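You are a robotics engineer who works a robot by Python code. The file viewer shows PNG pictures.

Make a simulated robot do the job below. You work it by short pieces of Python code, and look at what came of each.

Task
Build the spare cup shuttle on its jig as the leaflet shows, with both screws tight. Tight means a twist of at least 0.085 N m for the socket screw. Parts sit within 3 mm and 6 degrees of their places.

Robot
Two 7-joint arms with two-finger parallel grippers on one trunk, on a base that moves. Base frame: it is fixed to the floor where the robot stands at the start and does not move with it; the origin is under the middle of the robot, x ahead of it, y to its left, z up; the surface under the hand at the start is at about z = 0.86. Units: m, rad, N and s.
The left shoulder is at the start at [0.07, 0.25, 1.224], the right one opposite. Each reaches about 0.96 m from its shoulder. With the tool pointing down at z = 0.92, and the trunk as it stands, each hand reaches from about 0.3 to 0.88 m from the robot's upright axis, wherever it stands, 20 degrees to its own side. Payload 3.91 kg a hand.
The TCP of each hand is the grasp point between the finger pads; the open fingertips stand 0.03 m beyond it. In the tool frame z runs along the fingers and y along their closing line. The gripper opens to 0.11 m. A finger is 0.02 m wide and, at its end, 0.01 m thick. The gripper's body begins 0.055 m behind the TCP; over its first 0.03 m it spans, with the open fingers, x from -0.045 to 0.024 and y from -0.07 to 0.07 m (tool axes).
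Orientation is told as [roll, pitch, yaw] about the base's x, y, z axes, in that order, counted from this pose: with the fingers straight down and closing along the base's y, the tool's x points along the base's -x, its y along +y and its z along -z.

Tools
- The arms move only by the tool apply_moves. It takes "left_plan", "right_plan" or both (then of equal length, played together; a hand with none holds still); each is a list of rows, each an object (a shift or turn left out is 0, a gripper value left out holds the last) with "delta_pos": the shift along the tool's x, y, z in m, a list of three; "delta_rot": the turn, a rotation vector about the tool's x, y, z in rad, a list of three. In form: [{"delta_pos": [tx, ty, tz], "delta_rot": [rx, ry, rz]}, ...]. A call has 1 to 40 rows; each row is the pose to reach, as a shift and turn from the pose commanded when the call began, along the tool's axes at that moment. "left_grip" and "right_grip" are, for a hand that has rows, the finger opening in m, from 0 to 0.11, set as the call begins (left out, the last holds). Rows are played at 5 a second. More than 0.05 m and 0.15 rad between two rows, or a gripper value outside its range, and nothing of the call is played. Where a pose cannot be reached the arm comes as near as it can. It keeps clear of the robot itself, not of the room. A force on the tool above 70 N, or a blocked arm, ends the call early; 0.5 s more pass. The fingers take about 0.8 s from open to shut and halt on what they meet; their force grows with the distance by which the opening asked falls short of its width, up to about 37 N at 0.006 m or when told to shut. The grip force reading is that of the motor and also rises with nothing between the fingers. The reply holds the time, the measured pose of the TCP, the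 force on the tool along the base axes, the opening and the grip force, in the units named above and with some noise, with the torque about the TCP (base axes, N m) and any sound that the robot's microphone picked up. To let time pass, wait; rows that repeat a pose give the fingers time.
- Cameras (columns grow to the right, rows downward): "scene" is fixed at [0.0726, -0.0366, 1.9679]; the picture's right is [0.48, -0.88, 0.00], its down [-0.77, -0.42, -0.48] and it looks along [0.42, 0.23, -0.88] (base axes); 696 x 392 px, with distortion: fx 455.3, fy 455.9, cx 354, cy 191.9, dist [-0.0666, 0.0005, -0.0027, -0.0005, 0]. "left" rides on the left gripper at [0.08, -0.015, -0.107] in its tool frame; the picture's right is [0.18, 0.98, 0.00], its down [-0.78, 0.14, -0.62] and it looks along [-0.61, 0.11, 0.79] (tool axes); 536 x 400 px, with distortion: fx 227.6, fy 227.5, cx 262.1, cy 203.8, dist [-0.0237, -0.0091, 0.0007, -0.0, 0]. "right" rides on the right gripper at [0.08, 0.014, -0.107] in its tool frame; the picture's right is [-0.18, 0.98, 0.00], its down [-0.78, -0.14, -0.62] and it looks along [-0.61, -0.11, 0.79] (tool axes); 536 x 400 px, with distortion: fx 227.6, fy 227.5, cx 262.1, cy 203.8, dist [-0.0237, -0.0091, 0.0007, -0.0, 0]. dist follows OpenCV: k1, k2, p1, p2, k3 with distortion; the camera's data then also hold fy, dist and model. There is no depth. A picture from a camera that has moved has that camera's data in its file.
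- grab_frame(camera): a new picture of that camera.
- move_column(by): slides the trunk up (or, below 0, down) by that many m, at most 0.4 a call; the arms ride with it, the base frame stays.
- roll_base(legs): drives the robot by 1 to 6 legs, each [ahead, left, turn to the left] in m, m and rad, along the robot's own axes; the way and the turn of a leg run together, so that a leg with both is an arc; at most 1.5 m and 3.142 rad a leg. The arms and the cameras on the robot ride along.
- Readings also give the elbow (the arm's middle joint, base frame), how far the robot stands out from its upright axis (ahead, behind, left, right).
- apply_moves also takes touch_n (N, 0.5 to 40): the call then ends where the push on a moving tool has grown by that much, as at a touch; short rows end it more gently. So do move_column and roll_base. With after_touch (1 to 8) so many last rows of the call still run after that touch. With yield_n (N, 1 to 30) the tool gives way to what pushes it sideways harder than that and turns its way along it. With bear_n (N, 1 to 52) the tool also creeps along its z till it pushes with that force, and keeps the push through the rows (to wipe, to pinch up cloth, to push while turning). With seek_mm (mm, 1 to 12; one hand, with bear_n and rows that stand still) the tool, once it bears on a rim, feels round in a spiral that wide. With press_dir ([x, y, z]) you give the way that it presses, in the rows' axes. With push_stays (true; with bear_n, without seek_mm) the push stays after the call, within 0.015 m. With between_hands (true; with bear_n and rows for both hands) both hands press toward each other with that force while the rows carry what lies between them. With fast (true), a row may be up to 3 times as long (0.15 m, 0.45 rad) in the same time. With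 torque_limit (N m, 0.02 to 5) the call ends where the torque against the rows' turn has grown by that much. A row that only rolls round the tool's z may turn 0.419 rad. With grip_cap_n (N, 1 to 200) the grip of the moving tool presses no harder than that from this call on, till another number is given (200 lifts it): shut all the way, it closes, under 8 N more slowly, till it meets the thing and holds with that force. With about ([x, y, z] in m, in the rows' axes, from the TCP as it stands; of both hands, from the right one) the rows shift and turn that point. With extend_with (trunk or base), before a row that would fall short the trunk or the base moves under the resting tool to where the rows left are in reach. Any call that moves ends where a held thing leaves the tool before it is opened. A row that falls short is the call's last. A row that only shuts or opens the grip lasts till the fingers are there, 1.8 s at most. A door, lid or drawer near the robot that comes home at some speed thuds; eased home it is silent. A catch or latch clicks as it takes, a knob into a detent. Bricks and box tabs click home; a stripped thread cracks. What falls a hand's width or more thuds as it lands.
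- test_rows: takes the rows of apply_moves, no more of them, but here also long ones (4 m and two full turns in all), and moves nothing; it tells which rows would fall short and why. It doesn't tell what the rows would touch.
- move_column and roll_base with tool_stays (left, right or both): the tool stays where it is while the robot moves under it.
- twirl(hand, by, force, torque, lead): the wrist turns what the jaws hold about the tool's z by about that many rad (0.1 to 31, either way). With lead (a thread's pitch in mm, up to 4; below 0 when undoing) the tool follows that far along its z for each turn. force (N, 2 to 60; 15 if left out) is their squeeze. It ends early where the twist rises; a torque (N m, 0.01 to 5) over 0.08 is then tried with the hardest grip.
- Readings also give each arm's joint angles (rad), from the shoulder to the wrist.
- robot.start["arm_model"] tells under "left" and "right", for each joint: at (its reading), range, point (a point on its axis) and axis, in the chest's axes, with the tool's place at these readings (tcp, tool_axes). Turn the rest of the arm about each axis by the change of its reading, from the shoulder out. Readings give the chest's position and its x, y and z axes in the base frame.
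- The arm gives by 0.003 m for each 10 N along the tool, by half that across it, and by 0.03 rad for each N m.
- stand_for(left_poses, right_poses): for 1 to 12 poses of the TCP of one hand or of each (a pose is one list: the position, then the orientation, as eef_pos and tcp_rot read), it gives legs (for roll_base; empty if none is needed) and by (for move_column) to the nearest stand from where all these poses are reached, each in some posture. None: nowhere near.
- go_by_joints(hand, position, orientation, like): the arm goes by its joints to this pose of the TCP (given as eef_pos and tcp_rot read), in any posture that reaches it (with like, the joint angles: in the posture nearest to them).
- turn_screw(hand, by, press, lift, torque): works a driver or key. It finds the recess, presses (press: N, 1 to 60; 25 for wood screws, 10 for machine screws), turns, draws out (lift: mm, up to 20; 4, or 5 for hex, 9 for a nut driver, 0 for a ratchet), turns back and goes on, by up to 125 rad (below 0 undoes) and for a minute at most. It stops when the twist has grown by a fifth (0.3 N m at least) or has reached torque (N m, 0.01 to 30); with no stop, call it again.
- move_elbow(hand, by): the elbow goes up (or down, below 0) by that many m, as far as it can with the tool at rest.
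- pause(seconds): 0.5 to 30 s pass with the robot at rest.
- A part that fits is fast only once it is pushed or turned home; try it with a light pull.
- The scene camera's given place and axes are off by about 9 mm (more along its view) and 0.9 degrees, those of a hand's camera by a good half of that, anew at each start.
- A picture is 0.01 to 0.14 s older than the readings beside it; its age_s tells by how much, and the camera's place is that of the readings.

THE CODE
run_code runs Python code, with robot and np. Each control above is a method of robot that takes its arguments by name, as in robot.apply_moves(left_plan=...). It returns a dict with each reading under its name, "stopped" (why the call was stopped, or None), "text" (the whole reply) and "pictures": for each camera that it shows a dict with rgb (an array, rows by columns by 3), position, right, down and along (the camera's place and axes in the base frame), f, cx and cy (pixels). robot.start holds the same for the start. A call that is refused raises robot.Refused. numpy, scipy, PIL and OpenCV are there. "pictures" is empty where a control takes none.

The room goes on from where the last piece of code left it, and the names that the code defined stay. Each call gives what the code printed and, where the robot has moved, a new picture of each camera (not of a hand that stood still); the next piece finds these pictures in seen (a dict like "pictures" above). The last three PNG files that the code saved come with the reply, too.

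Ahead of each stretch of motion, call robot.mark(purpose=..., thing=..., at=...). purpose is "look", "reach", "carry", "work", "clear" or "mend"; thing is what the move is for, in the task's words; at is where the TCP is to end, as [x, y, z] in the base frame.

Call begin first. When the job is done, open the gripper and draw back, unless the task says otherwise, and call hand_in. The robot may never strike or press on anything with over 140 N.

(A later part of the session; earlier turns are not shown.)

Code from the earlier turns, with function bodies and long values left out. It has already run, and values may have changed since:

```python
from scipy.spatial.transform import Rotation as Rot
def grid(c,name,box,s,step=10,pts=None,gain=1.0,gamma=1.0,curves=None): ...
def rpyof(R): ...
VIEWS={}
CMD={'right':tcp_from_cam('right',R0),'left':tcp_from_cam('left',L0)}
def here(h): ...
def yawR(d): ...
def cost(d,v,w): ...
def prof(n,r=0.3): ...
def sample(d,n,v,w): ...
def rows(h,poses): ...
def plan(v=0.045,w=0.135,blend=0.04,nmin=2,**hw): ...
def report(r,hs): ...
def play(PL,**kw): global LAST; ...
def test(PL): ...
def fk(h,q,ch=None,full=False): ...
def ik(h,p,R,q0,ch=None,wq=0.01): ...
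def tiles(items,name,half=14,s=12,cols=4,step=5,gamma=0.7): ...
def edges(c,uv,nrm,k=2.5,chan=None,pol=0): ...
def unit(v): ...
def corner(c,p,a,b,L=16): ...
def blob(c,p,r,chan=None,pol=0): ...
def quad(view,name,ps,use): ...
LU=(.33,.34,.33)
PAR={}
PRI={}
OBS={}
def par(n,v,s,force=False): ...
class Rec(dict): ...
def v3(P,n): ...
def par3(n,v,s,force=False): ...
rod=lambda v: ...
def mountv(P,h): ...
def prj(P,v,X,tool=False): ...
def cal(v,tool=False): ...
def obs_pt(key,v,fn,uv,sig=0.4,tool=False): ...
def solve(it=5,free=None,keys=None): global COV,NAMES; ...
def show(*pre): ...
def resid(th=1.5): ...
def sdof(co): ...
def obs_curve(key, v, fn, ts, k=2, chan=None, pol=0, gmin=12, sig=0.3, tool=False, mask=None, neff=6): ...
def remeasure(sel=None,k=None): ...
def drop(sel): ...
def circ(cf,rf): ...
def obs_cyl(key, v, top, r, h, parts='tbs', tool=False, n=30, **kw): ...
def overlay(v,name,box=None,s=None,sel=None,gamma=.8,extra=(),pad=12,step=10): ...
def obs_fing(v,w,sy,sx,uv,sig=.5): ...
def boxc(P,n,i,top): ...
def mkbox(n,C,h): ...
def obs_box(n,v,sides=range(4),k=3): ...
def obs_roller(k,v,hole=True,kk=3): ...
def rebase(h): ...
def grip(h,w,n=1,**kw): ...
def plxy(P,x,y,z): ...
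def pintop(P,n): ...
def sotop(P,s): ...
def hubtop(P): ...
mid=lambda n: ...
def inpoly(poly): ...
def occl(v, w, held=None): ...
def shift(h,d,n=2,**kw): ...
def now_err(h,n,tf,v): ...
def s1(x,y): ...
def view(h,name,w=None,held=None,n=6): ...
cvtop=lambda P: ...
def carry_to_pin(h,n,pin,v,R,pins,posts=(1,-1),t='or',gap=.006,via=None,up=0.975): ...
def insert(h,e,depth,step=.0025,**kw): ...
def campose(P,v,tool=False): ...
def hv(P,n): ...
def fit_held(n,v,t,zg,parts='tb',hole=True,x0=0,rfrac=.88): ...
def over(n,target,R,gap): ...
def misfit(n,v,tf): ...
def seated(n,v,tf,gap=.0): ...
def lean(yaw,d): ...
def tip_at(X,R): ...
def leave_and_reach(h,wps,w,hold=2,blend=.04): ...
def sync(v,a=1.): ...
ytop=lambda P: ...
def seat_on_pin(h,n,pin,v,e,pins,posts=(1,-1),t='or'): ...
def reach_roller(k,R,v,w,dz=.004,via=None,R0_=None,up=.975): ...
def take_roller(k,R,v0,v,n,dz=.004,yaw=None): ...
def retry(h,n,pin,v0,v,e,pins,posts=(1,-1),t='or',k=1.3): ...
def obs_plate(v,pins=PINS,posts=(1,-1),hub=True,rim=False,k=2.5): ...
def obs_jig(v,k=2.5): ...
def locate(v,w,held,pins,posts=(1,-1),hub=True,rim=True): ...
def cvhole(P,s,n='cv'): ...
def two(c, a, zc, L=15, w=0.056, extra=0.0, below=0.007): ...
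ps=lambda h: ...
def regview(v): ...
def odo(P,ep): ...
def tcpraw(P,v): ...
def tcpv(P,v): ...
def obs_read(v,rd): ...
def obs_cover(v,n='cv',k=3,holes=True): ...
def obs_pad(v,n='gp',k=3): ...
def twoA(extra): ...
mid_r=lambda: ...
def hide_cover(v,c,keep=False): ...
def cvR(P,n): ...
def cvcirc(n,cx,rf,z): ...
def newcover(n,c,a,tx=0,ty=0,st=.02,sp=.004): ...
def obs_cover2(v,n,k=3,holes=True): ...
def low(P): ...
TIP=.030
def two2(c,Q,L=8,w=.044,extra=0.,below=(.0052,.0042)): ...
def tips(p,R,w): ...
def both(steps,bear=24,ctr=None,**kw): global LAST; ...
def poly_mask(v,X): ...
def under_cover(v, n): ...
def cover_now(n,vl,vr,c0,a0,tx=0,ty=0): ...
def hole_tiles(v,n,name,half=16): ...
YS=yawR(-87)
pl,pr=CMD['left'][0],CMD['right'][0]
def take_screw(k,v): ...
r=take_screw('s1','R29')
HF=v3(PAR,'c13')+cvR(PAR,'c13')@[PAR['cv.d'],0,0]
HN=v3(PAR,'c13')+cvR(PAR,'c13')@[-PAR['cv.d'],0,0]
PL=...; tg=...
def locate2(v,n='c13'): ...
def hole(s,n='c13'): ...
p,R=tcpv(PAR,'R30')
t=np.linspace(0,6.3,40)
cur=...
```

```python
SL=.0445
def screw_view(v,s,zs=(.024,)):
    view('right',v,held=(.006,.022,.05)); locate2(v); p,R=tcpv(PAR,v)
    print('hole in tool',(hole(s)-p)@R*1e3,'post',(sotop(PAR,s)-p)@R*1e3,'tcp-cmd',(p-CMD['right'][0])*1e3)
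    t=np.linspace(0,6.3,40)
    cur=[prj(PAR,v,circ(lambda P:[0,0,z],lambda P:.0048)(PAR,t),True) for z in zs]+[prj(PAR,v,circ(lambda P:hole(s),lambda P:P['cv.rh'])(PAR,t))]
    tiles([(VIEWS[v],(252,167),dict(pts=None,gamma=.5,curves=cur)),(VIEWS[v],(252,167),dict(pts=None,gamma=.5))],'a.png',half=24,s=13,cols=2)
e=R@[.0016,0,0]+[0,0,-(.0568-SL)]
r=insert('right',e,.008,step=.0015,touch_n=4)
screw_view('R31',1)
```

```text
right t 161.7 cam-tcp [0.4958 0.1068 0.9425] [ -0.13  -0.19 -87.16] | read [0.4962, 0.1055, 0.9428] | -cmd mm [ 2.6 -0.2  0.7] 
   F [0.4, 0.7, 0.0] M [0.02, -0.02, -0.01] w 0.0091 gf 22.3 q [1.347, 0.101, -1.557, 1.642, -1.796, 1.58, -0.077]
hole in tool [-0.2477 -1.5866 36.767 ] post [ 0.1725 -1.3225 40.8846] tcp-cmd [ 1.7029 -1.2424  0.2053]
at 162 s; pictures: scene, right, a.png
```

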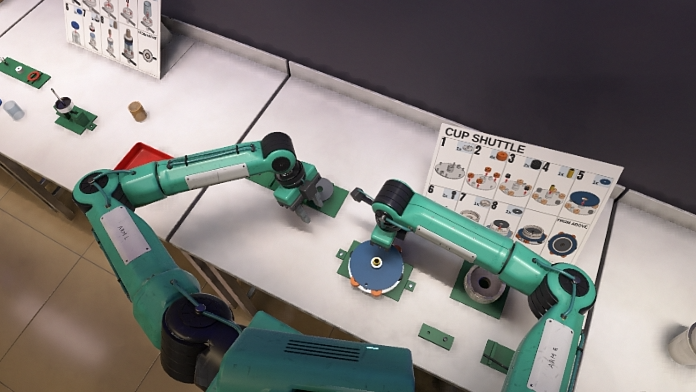

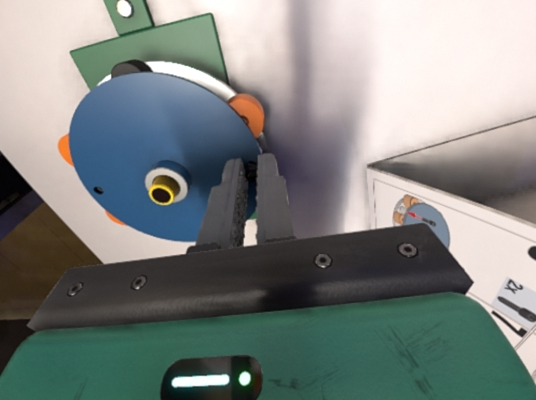

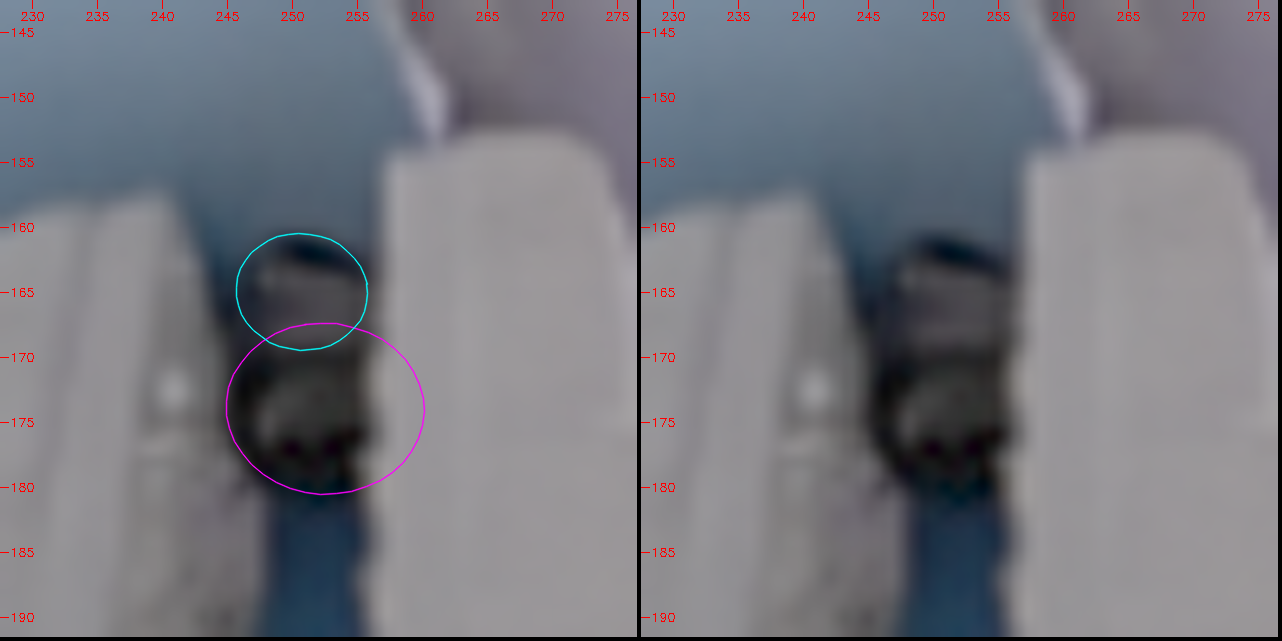

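```python
p,R=CMD['right']; p=p+R@[0,-.0011,0]
r=play({'right':[(p-[0,0,z],R) for z in np.arange(.0008,.0066,.0008)]},touch_n=3)
screw_view('R32',1)
```

```text
STOPPED: stopped in row 5 (right hand): the force on the tool changed by as much as was asked; the commanded pose now lies on the row's line, as far along as the tool got
right t 163.3 cam-tcp [0.4934 0.1049 0.9388] [  0.03   0.01 -87.15] | read [0.4946, 0.1042, 0.9404] | -cmd mm [ 1.3 -2.   3.3] 
   F [1.0, 2.3, -0.2] M [0.07, -0.02, 0.0] w 0.009 gf 22.1 q [1.344, 0.105, -1.559, 1.649, -1.801, 1.576, -0.073]
hole in tool [-0.306  -0.2995 34.3802] post [ 0.0873 -0.0163 38.5282] tcp-cmd [ 1.4129 -1.336   4.2451]
at 163 s; pictures: scene, a.png
```

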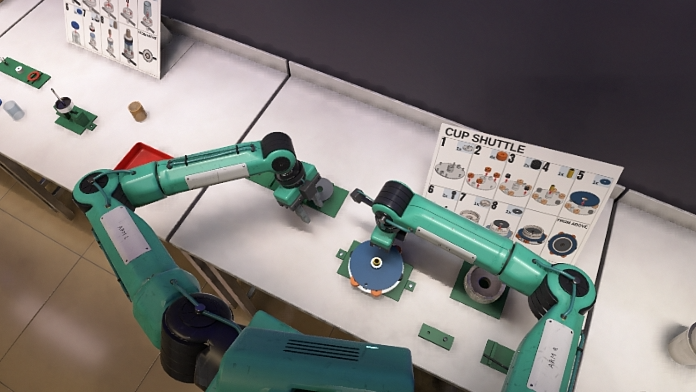

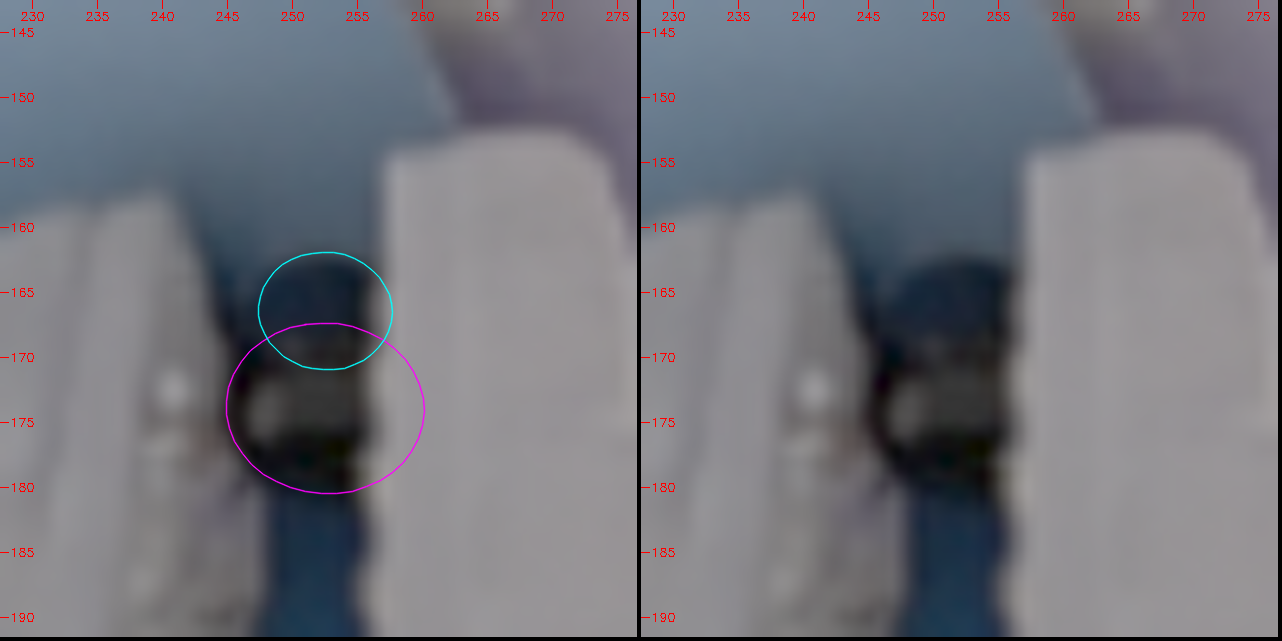

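```python
sync('R32')
robot.mark(purpose='work',thing='socket screw',at=(CMD['right'][0]-[0,0,.004]).tolist())
def brief(r):
    skip=('left_','right_elbow','trunk','robot x','stands','chest')
    print('\n'.join(l for l in r['text'].split('\n') if not l.startswith(skip)))
r=robot.twirl(hand='right',by=12.5,force=15,lead=1.0); LAST=r; brief(r)
screw_view('R33',1)
```

```text
time_s: 191.7
right_eef_pos: [0.4944, 0.1036, 0.9374]
right_tcp_rot: [-0.009, -0.013, -1.482]
right_force: [-0.6, 0.4, 0.1]
right_mean force: [-0.44, 0.28, -0.27]
right_moment: [0.02, 0.0, -0.02]
right_grip_width: 0.0164
right_grasp_force: 0.0
right_joint angles: [1.4, 0.094, -1.623, 1.635, -1.742, 1.527, -0.106]
fingers rolled: 12.497
strokes: 6
hole in tool [ 0.1093 -0.3155 33.0539] post [ 0.5298  0.0222 37.1764] tcp-cmd [ 0.3148  0.0538 -1.3372]
at 192 s; pictures: scene, right, a.png
```

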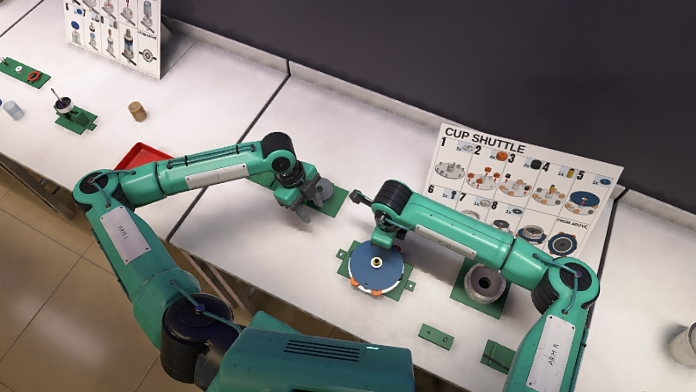

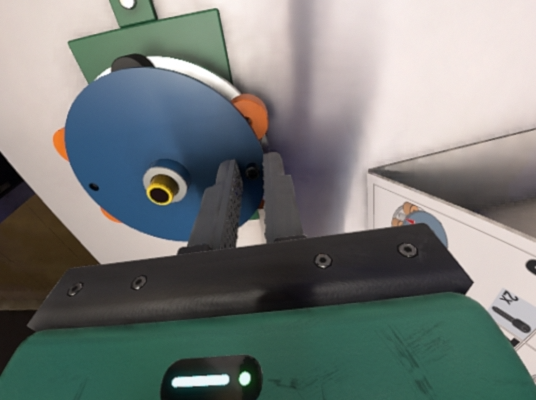

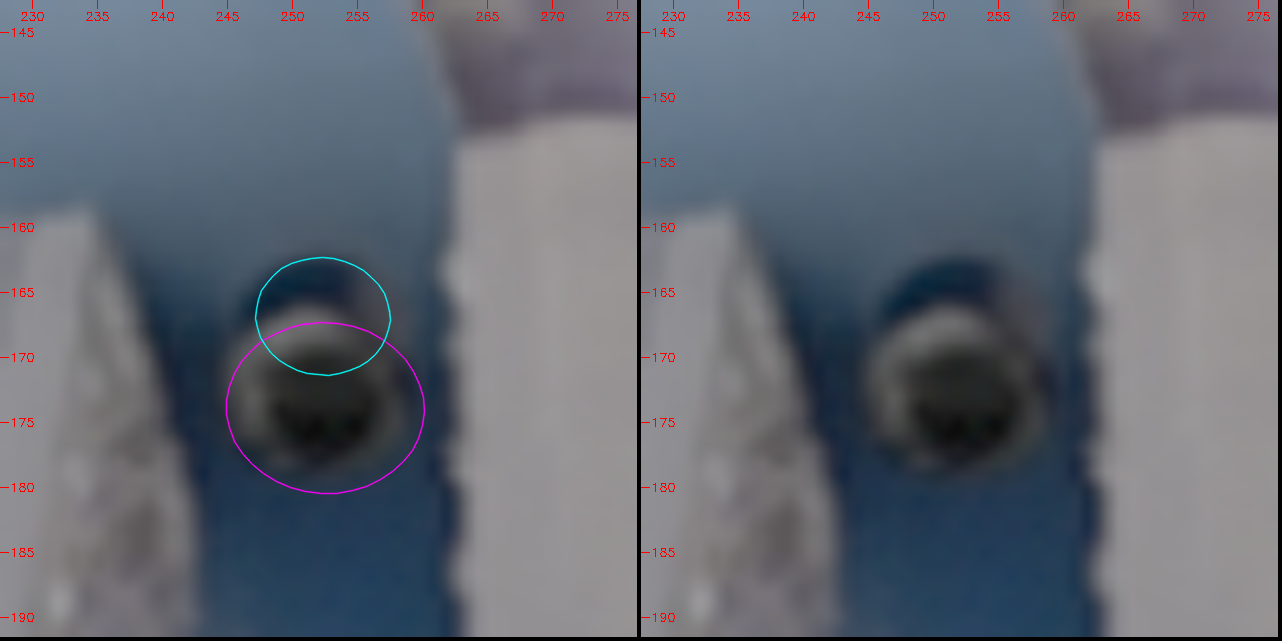

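```python
r=robot.twirl(hand='right',by=25,force=15,lead=0.6,torque=0.16); LAST=r; brief(r)
screw_view('R34',1,zs=(.025,))
```

```text
time_s: 244.1
right_eef_pos: [0.4933, 0.1049, 0.9374]
right_tcp_rot: [0.002, -0.023, -2.385]
right_force: [-0.5, -0.5, -0.5]
right_mean force: [-0.02, 0.42, -0.11]
right_moment: [-0.02, 0.0, 0.0]
right_grip_width: 0.0164
right_grasp_force: 0.0
right_joint angles: [1.389, 0.094, -1.616, 1.63, -1.745, 1.538, 0.794]
fingers rolled: 19.408
strokes: 10
stopped: it turns too hard, or the strokes slip, at about 0.12 N m
hole in tool [ 0.8056 -0.5362 31.6724] post [ 1.3233 -0.6678 35.9165] tcp-cmd [-0.0847 -0.6282 -2.6131]
at 244 s; pictures: scene, right, a.png
```

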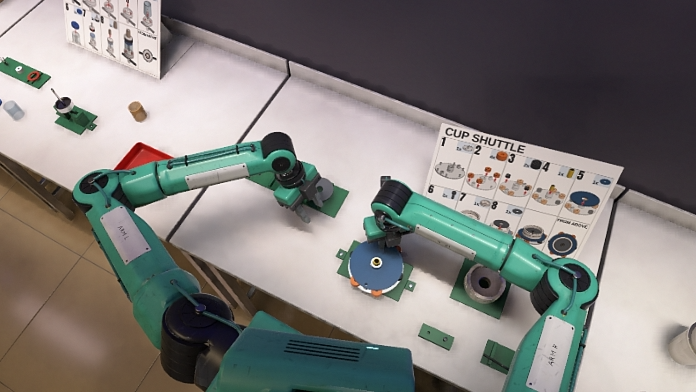

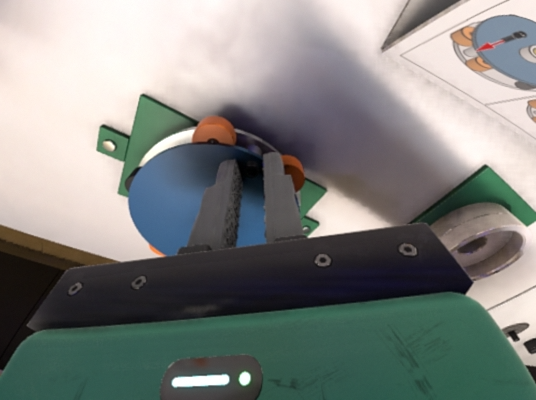

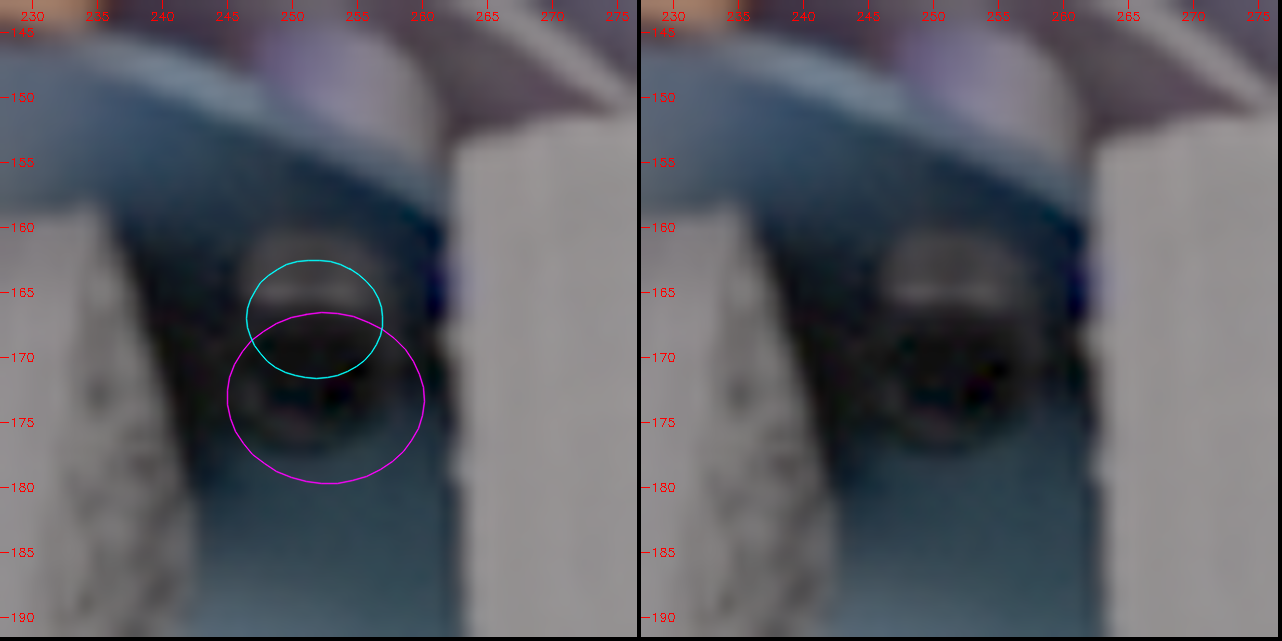

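```python
def recentre(v,s,dz=.0309):
    p,R=tcpv(PAR,v); CMD['right']=(p,R); yaw=np.degrees(rpyof(R)[2])
    c=(hole(s)+sotop(PAR,s))/2; return np.array([c[0],c[1],PAR['c13.z']+dz]),yaw
p,yaw=recentre('R34',1)
r=play({'right':[(p,yawR(yaw))]*2}); M0=[r['right_moment'][2]]
r=grip('right',0.0,n=2,grip_cap_n=200); M0.append(r['right_moment'][2])
Ms=[]
for k in range(4):
    r=play({'right':[(p,yawR(yaw-2.5*(i+1))) for i in range(2)]}); yaw-=5; Ms.append(r['right_moment'][2])
print(M0,Ms)
```

```text
right t 244.8 cam-tcp [0.494  0.1066 0.936 ] [  -0.11    0.14 -136.64] | read [0.4951, 0.1047, 0.9357] | -cmd mm [ 0.7  1.1 -0.2] 
   F [-1.5, -0.3, -1.2] M [0.01, -0.02, 0.01] w 0.0164 gf 0.1 q [1.386, 0.101, -1.614, 1.641, -1.761, 1.518, 0.798]
right t 245.6 cam-tcp [0.4936 0.1066 0.9361] [  -0.1     0.07 -136.65] | read [0.4948, 0.1048, 0.9358] | -cmd mm [ 0.3  1.1 -0.1] 
   F [0.1, 0.1, 0.3] M [-0.02, -0.03, 0.03] w 0.0079 gf 36.7 q [1.386, 0.101, -1.614, 1.641, -1.761, 1.52, 0.798]
right t 246.3 cam-tcp [0.4945 0.1069 0.9372] [  -0.05   -0.01 -141.25] | read [0.4949, 0.1042, 0.9358] | -cmd mm [1.2 1.4 1. ] 
   F [2.3, -1.7, -0.2] M [0.0, -0.08, 0.14] w 0.0083 gf 37.4 q [1.384, 0.101, -1.611, 1.642, -1.765, 1.525, 0.878]
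right t 246.9 cam-tcp [0.4935 0.1067 0.9365] [   0.19   -0.08 -146.3 ] | read [0.4932, 0.1041, 0.9365] | -cmd mm [0.2 1.2 0.2] 
   F [1.0, -1.3, 0.5] M [-0.04, 0.0, 0.16] w 0.0083 gf 36.5 q [1.379, 0.099, -1.607, 1.641, -1.768, 1.532, 0.965]
right t 247.5 cam-tcp [0.4957 0.1058 0.9359] [  -0.02    0.11 -151.16] | read [0.4932, 0.1045, 0.9365] | -cmd mm [ 2.4  0.3 -0.4] 
   F [0.4, -1.8, -0.6] M [-0.01, -0.03, 0.14] w 0.0088 gf 37.2 q [1.374, 0.101, -1.6, 1.642, -1.773, 1.532, 1.051]
right t 248.2 cam-tcp [0.4951 0.1065 0.9365] [   0.27   -0.09 -156.12] | read [0.4932, 0.1044, 0.9365] | -cmd mm [1.8 1.  0.2] 
   F [0.7, -1.0, -0.3] M [-0.05, -0.01, 0.18] w 0.0088 gf 37.1 q [1.37, 0.099, -1.597, 1.639, -1.777, 1.541, 1.134]
[0.01, 0.03] [0.14, 0.16, 0.14, 0.18]
at 248 s; pictures: scene, right
```

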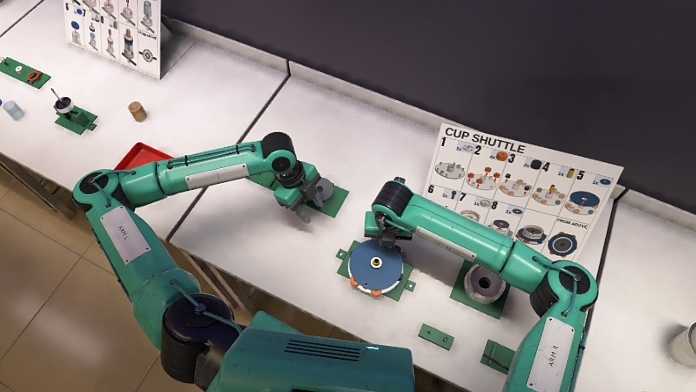

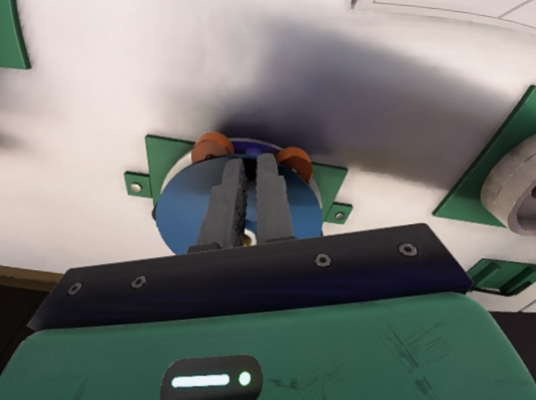

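```python
tg=np.array([PAR['s2.x'],PAR['s2.y'],.8855+TIP-.006]); pr,R=CMD['right']
robot.mark(purpose='reach',thing='socket screw',at=tg.tolist())
r=leave_and_reach('right',[(pr+[0,0,.05],R),(tg+[.004,.006,.07],YS),(tg+[0,0,.016],YS)],.024,hold=3,blend=.035)
view('right','R35'); obs_box('sh','R35'); obs_box('cm','R35')
obs_cyl('s2','R35',lambda P:v3(P,'s2'),lambda P:P['sc.r'],lambda P:P['sc.h'],'tsb',n=14,k=3,neff=4,gmin=8)
solve(2); remeasure(lambda a:a[0]=='R35',k=1.5); solve(1); show('s2'); print((tcpv(PAR,'R35')[0]-CMD['right'][0])*1e3)
overlay('R35','a.png',(200,90,310,210),gamma=.5)
```

```text
right t 252.7 cam-tcp [ 0.3576 -0.1204  0.9255] [ -0.04   0.27 -86.92] | read [0.3572, -0.1211, 0.9251] | -cmd mm [1.4 0.2 0. ] 
   F [0.1, -0.4, 0.4] M [0.0, 0.02, 0.01] w 0.0237 gf 0.0 q [1.351, 0.707, -1.723, 2.374, -1.904, 1.487, 0.075]
s2 .x=356.27(0.21) .y=-120.55(0.31) .z=884.96(0.48)
[0.8595 0.7215 0.0282]
at 253 s; pictures: scene, right, a.png
```

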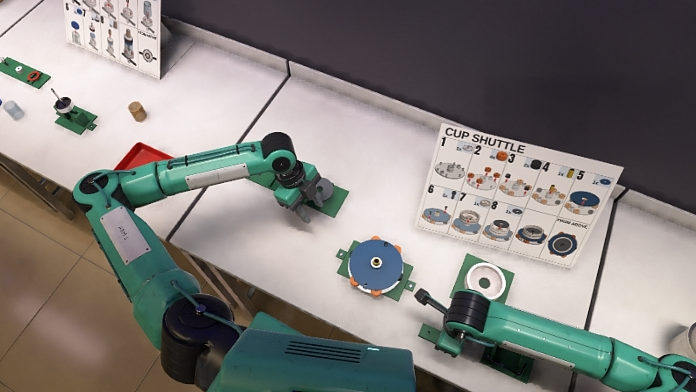

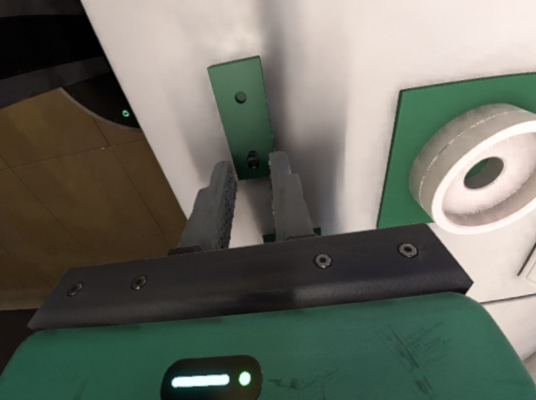

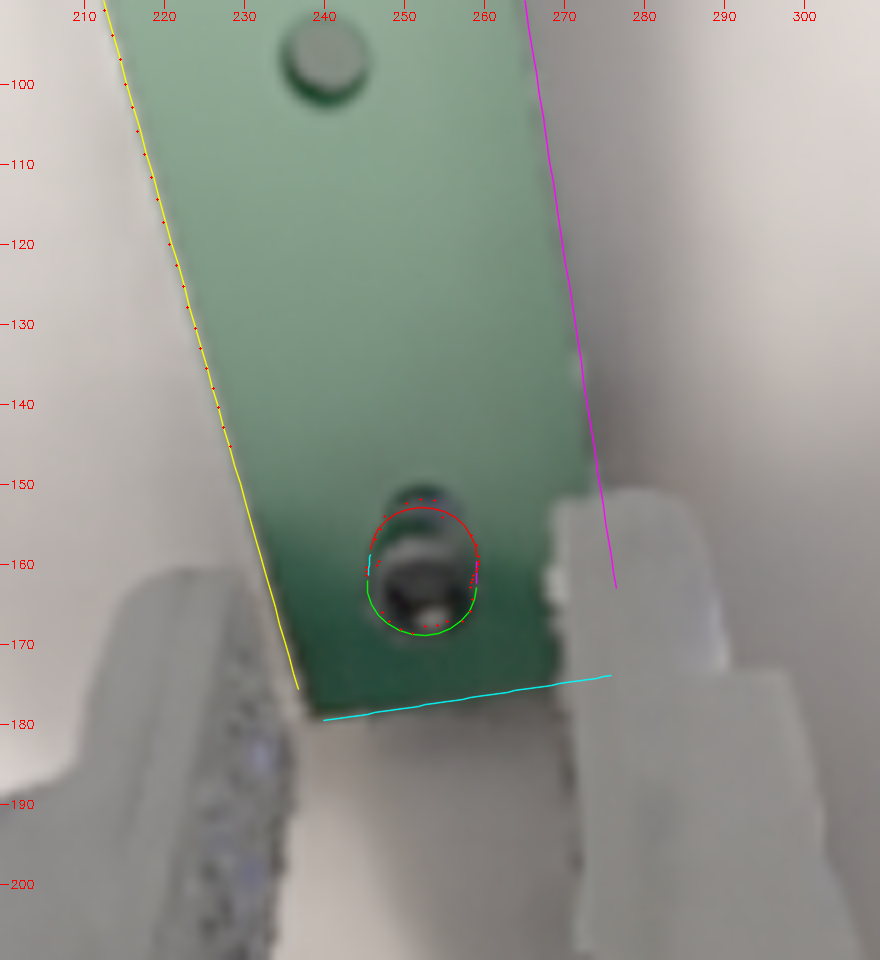

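```python
sync('R35'); CMD['right']=(CMD['right'][0]+[.0006,0,0],YS)
r=take_screw('s2','R36')
if .007<r['right_grip_width']<.011:
    p=CMD['right'][0]; HN=hole(-1); tg=HN+[0,0,.0535]
    robot.mark(purpose='carry',thing='socket screw',at=(HN+[0,0,.0344]).tolist())
    PL=plan(right=[(p+[0,0,.06],YS),(tg+[-.002,-.01,.028],YS),(tg,YS)],blend=.035,v=.03); PL['right']+=[PL['right'][-1]]
    play(PL); view('right','R37',held=(.006,.022,.05))
    newcover('c14',v3(PAR,'c13'),PAR['c13.a'],st=.002,sp=.001)
    OBS[('g','c14')]=lambda P:(v3(P,'c14')-v3(P,'c13'))/[.0003,.0003,.0001]
    locate2('R37','c14'); p,R=tcpv(PAR,'R37'); print('hole in tool',(hole(-1,'c14')-p)@R*1e3,'post',(sotop(PAR,-1)-p)@R*1e3,'tcp-cmd',(p-CMD['right'][0])*1e3); show('c14','pl')
    t=np.linspace(0,6.3,40)
    cur=[prj(PAR,'R37',circ(lambda P:[0,0,z],lambda P:r_)(PAR,t),True) for z,r_ in[(.024,.0048),(.044,.0029)]]+[prj(PAR,'R37',circ(lambda P:hole(-1,'c14'),lambda P:P['cv.rh'])(PAR,t))]
    cur2=[prj(PAR,'R37',circ(lambda P:hole(1,'c14')+[0,0,z],lambda P:.0048)(PAR,t)) for z in(0,.0057)]
    tiles([(R37,(252,164),dict(pts=None,gamma=.5,curves=cur)),(R37,prj(PAR,'R37',hole(1,'c14'))[0],dict(pts=None,gamma=.5,curves=cur2))],'a.png',half=24,s=14,cols=2); overlay('R37','b.png',(220,10,460,240))
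```

```text
right t 253.7 cam-tcp [ 0.3547 -0.1208  0.9096] [  0.06   0.21 -86.94] | read [0.3547, -0.1206, 0.9075] | -cmd mm [-1.6 -0.2  0.1] 
   F [0.3, 0.3, 0.3] M [-0.01, 0.0, -0.03] w 0.0194 gf 0.0 q [1.321, 0.705, -1.745, 2.363, -1.95, 1.473, 0.073]
right t 255.1 cam-tcp [ 0.3565 -0.1203  0.9098] [ -0.09   0.13 -86.94] | read [0.3552, -0.121, 0.9071] | -cmd mm [0.2 0.2 0.3] 
   F [0.3, -0.5, 0.5] M [0.0, 0.01, -0.03] w 0.009 gf 20.4 q [1.321, 0.705, -1.745, 2.36, -1.946, 1.473, 0.072]
head top in tool [ 0.2077  0.8552 23.995 ]
right t 258.1 cam-tcp [0.3783 0.1019 0.9596] [ -0.1    0.09 -87.06] | read [0.3778, 0.0997, 0.9589] | -cmd mm [-0.1  1.2  0.8] 
   F [-0.4, 0.2, 0.7] M [-0.02, 0.03, 0.01] w 0.009 gf 19.8 q [1.405, 0.089, -1.63, 1.951, -1.752, 1.562, 0.25]
hole in tool [-0.6437  0.5495 53.6914] post [-0.2073  0.4347 57.9397] tcp-cmd [-0.4904 -0.0512  0.1988]
c14 .x=435.81(0.16) .y=103.29(0.24) .z=905.35(0.39) .a=55.80(4.08) .tx=0.57(1.85) .ty=-0.13(1.85)
pl .x=435.90(0.12) .y=103.09(0.23) .z=886.82(0.39) .a=44.54(0.50) .r=69.09(0.05)
at 258 s; pictures: scene, right, a.png, b.png
```

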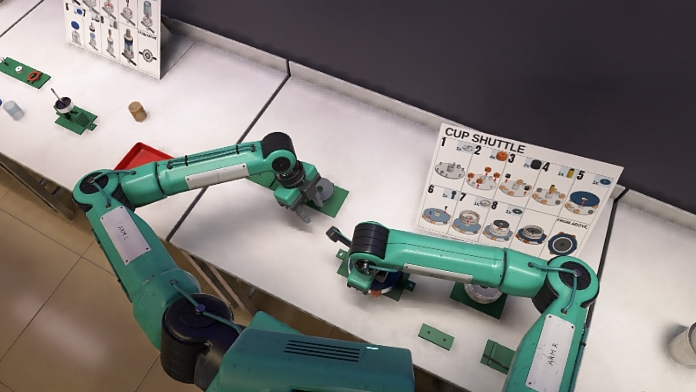

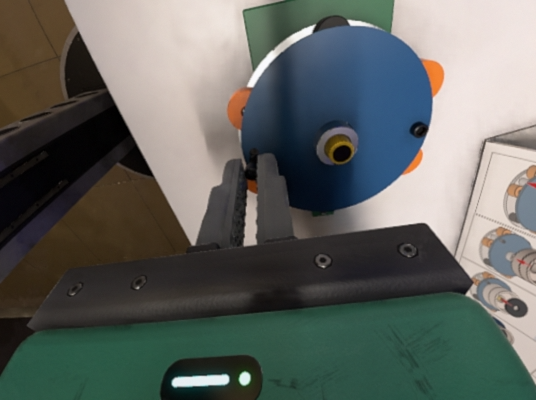

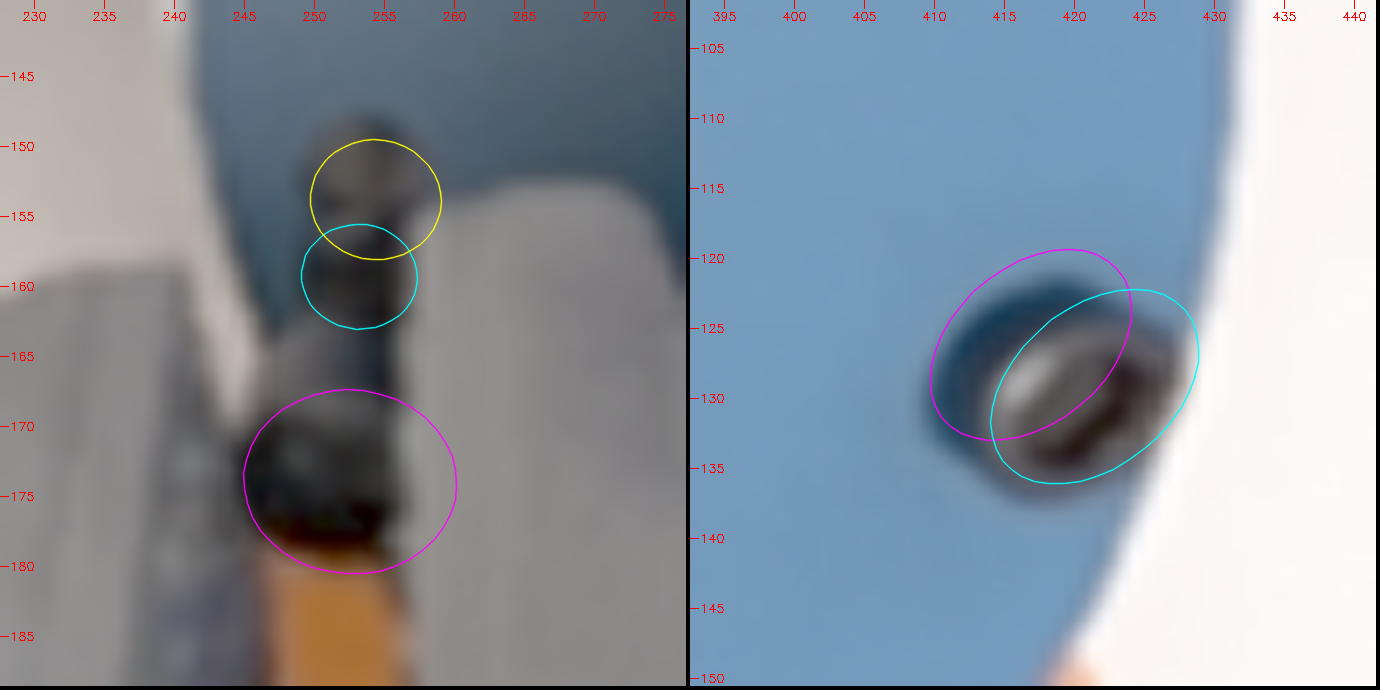

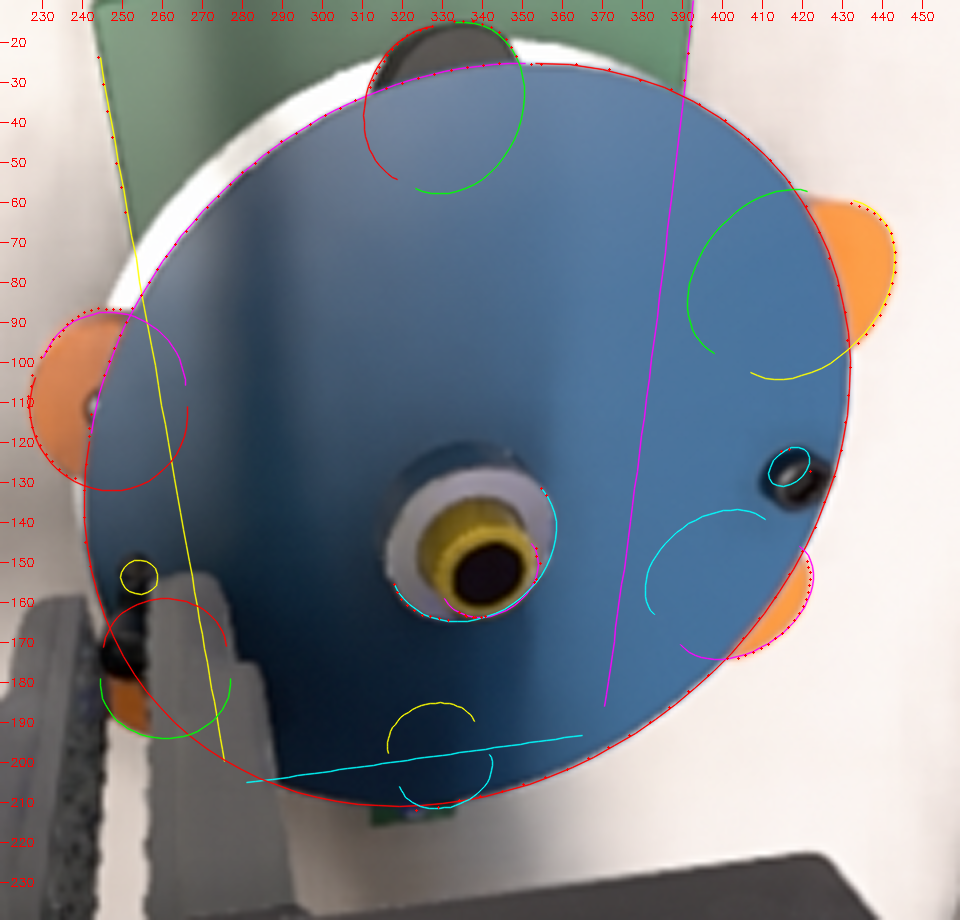

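```python
drop(lambda k:k[0] in('R31','R32','R33','R34','R37') and k[1][1:]==('h',1))
PAR['c14.a']=.03; occ=VIEWS['R37'].pop('occ')
obs_curve(('c14','h',-1),'R37',cvcirc('c14',lambda P:-P['cv.d'],lambda P:P['cv.rh'],lambda P:0),np.linspace(.3,3.3,20),k=2,chan=(-1,0,1),gmin=3,neff=3)
VIEWS['R37']['occ']=occ
par3('sf',[0,0,.0057],[.001,.001,.001])
sftop=lambda P:sotop(P,1)+[0,0,P['cv.th']]+v3(P,'sf')
obs_cyl('sf','R37',sftop,lambda P:P['sc.r'],lambda P:P['sc.h'],'tbs',n=14,k=2.5,gmin=15,neff=3)
solve(3); show('c14','sf','sc','R37'); p,R=tcpv(PAR,'R37'); print('hole in tool',(hole(-1,'c14')-p)@R*1e3,'post',(sotop(PAR,-1)-p)@R*1e3)
for k,f in OBS.items():
    if k[0]=='R37' and hasattr(f,'m'): r_=f(PAR)*.3*2/f.c; print(k[1],len(r_),np.median(r_).round(2),np.median(abs(r_)).round(2))
t=np.linspace(0,6.3,40)
cur=[prj(PAR,'R37',circ(lambda P:hole(-1,'c14'),lambda P:P['cv.rh'])(PAR,t)),prj(PAR,'R37',circ(lambda P:sotop(P,-1),lambda P:P['so.ri'])(PAR,t))]
tiles([(R37,(253,158),dict(pts=None,gamma=.8,gain=3,curves=cur)),(R37,(253,158),dict(pts=None,gamma=.8,gain=3))],'a.png',half=16,s=20,cols=2)
```

```text
c14 .x=435.74(0.15) .y=103.30(0.24) .z=905.34(0.39) .a=35.80(4.13) .tx=0.66(1.85) .ty=0.15(1.85)
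sf .x=-0.41(0.50) .y=-0.37(0.35) .z=5.81(0.74)
sc .r=4.72(0.03) .h=5.70(0.27) .rs=3.00(0.14)
R37 .t.x=-0.22(0.17) .t.y=-1.20(0.17) .t.z=-0.57(0.18) .r.x=-0.18(1.07) .r.y=0.20(1.03) .r.z=2.13(0.90)
hole in tool [ 0.4985  0.5057 53.6772] post [-0.2165  0.4451 57.9269]
('jg', 0) 4 -0.01 0.11
('jg', 2) 7 0.51 0.51
('jg', 3) 7 -1.01 1.01
('c14', 't') 50 0.02 0.14
('c14', 'b') 36 0.03 0.11
('onFR', 't') 18 0.21 0.35
('onFL', 't') 18 -0.26 0.44
('onNL', 't') 13 0.13 0.32
('onNL', 'b') 15 -0.54 0.62
('onL', 't') 9 -0.36 0.36
('onL', 'b') 14 0.24 0.24
('yc2', 't') 8 -0.04 0.08
('hub', 't') 15 0.05 0.24
('c14', 'h', -1) 20 0.13 0.22
('sf', 't') 13 -0.08 0.23
('sf', 'b') 14 0.01 0.06
('sf', 's', -1) 7 -0.09 0.09
('sf', 's', 1) 7 0.09 0.09
at 258 s; pictures: a.png
```

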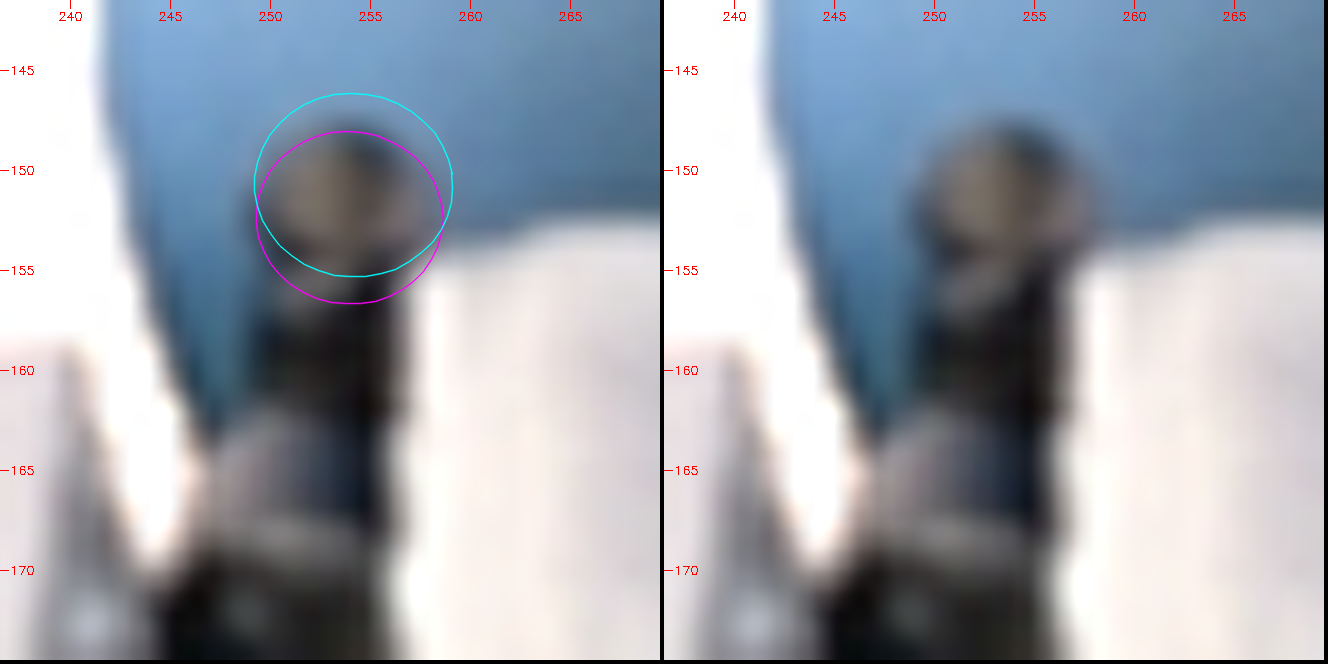

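```python
CN='c14'
def hole(s,n=None): n=n or CN; return v3(PAR,n)+cvR(PAR,n)@[s*PAR['cv.d'],0,0]
def locate2(v,n=None):
    n=n or CN; obs_jig(v); obs_cover2(v,n,3,False); drop(lambda k:k==(v,(n,'i'))); under_cover(v,n)
    obs_cyl('hub',v,hubtop,lambda P:P['hub.r'],lambda P:0,'t',k=2,chan=LU,gmin=20)
    for k in(2,1.5):
        solve(2,keys=lambda k:k[0]==v,free=lambda a:a.split('.')[0]==v); remeasure(lambda a:a[0]==v,k=k)
    solve(1)
p,R=CMD['right']; p=p+R@[0,.0002,0]
zs=list(np.arange(.002,.0161,.002))+list(np.arange(.017,.0216,.0009))
r=play({'right':[(p-[0,0,z],R) for z in zs]},touch_n=3.5)
screw_view('R38',-1)
```

```text
STOPPED: stopped in row 14 (right hand): the force on the tool changed by as much as was asked; the commanded pose now lies on the row's line, as far along as the tool got
right t 261.4 cam-tcp [0.3794 0.1003 0.9395] [ -0.05   0.07 -86.89] | read [0.3794, 0.0991, 0.9391] | -cmd mm [ 0.7 -0.4  2.2] 
   F [0.8, -1.3, -1.2] M [-0.02, -0.01, -0.02] w 0.009 gf 20.3 q [1.379, 0.089, -1.662, 1.939, -1.789, 1.539, 0.243]
hole in tool [ 1.2991 -0.2153 34.099 ] post [ 0.6028 -0.3224 38.3951] tcp-cmd [ 0.0691 -0.7483  2.129 ]
at 261 s; pictures: scene, right, a.png
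```

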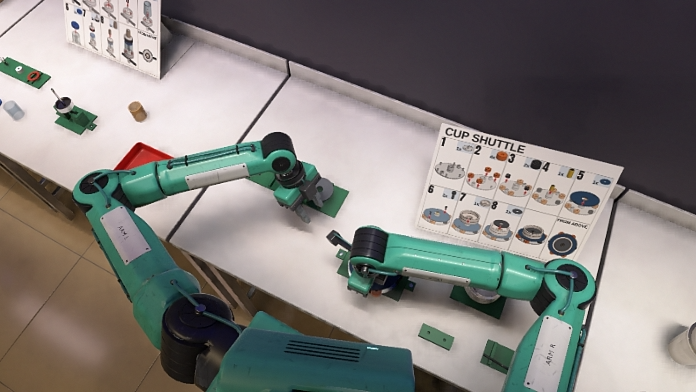

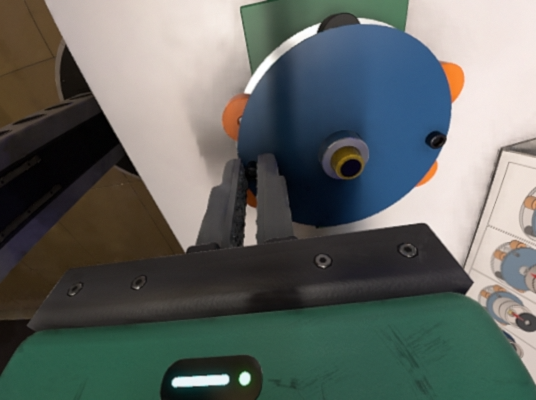

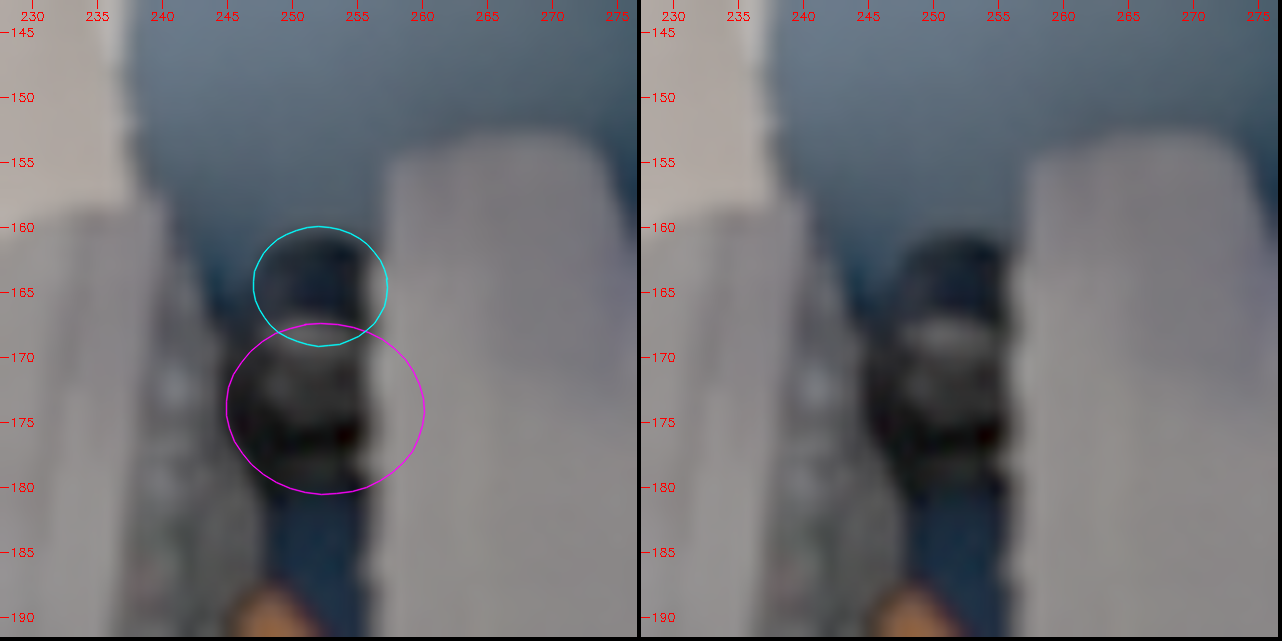

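```python
sync('R38')
robot.mark(purpose='work',thing='socket screw',at=(CMD['right'][0]-[0,0,.003]).tolist())
r=robot.twirl(hand='right',by=31,force=15,lead=0.7,torque=0.16); LAST=r; brief(r)
screw_view('R39',-1,zs=(.0255,))
```

```text
time_s: 322.8
right_eef_pos: [0.3782, 0.0996, 0.9374]
right_tcp_rot: [-0.014, 0.014, 2.119]
right_force: [-0.9, -0.2, -0.8]
right_mean force: [1.19, -0.23, -0.08]
right_moment: [0.01, -0.01, -0.01]
right_grip_width: 0.017
right_grasp_force: 0.0
right_joint angles: [1.131, 0.086, -1.457, 1.946, -1.981, 1.796, 2.815]
fingers rolled: 30.892
strokes: 11
hole in tool [-0.9027 -0.7474 32.0635] post [-0.4164 -0.2843 36.3379] tcp-cmd [-1.0334  0.3395 -2.0558]
at 323 s; pictures: scene, right, a.png
```

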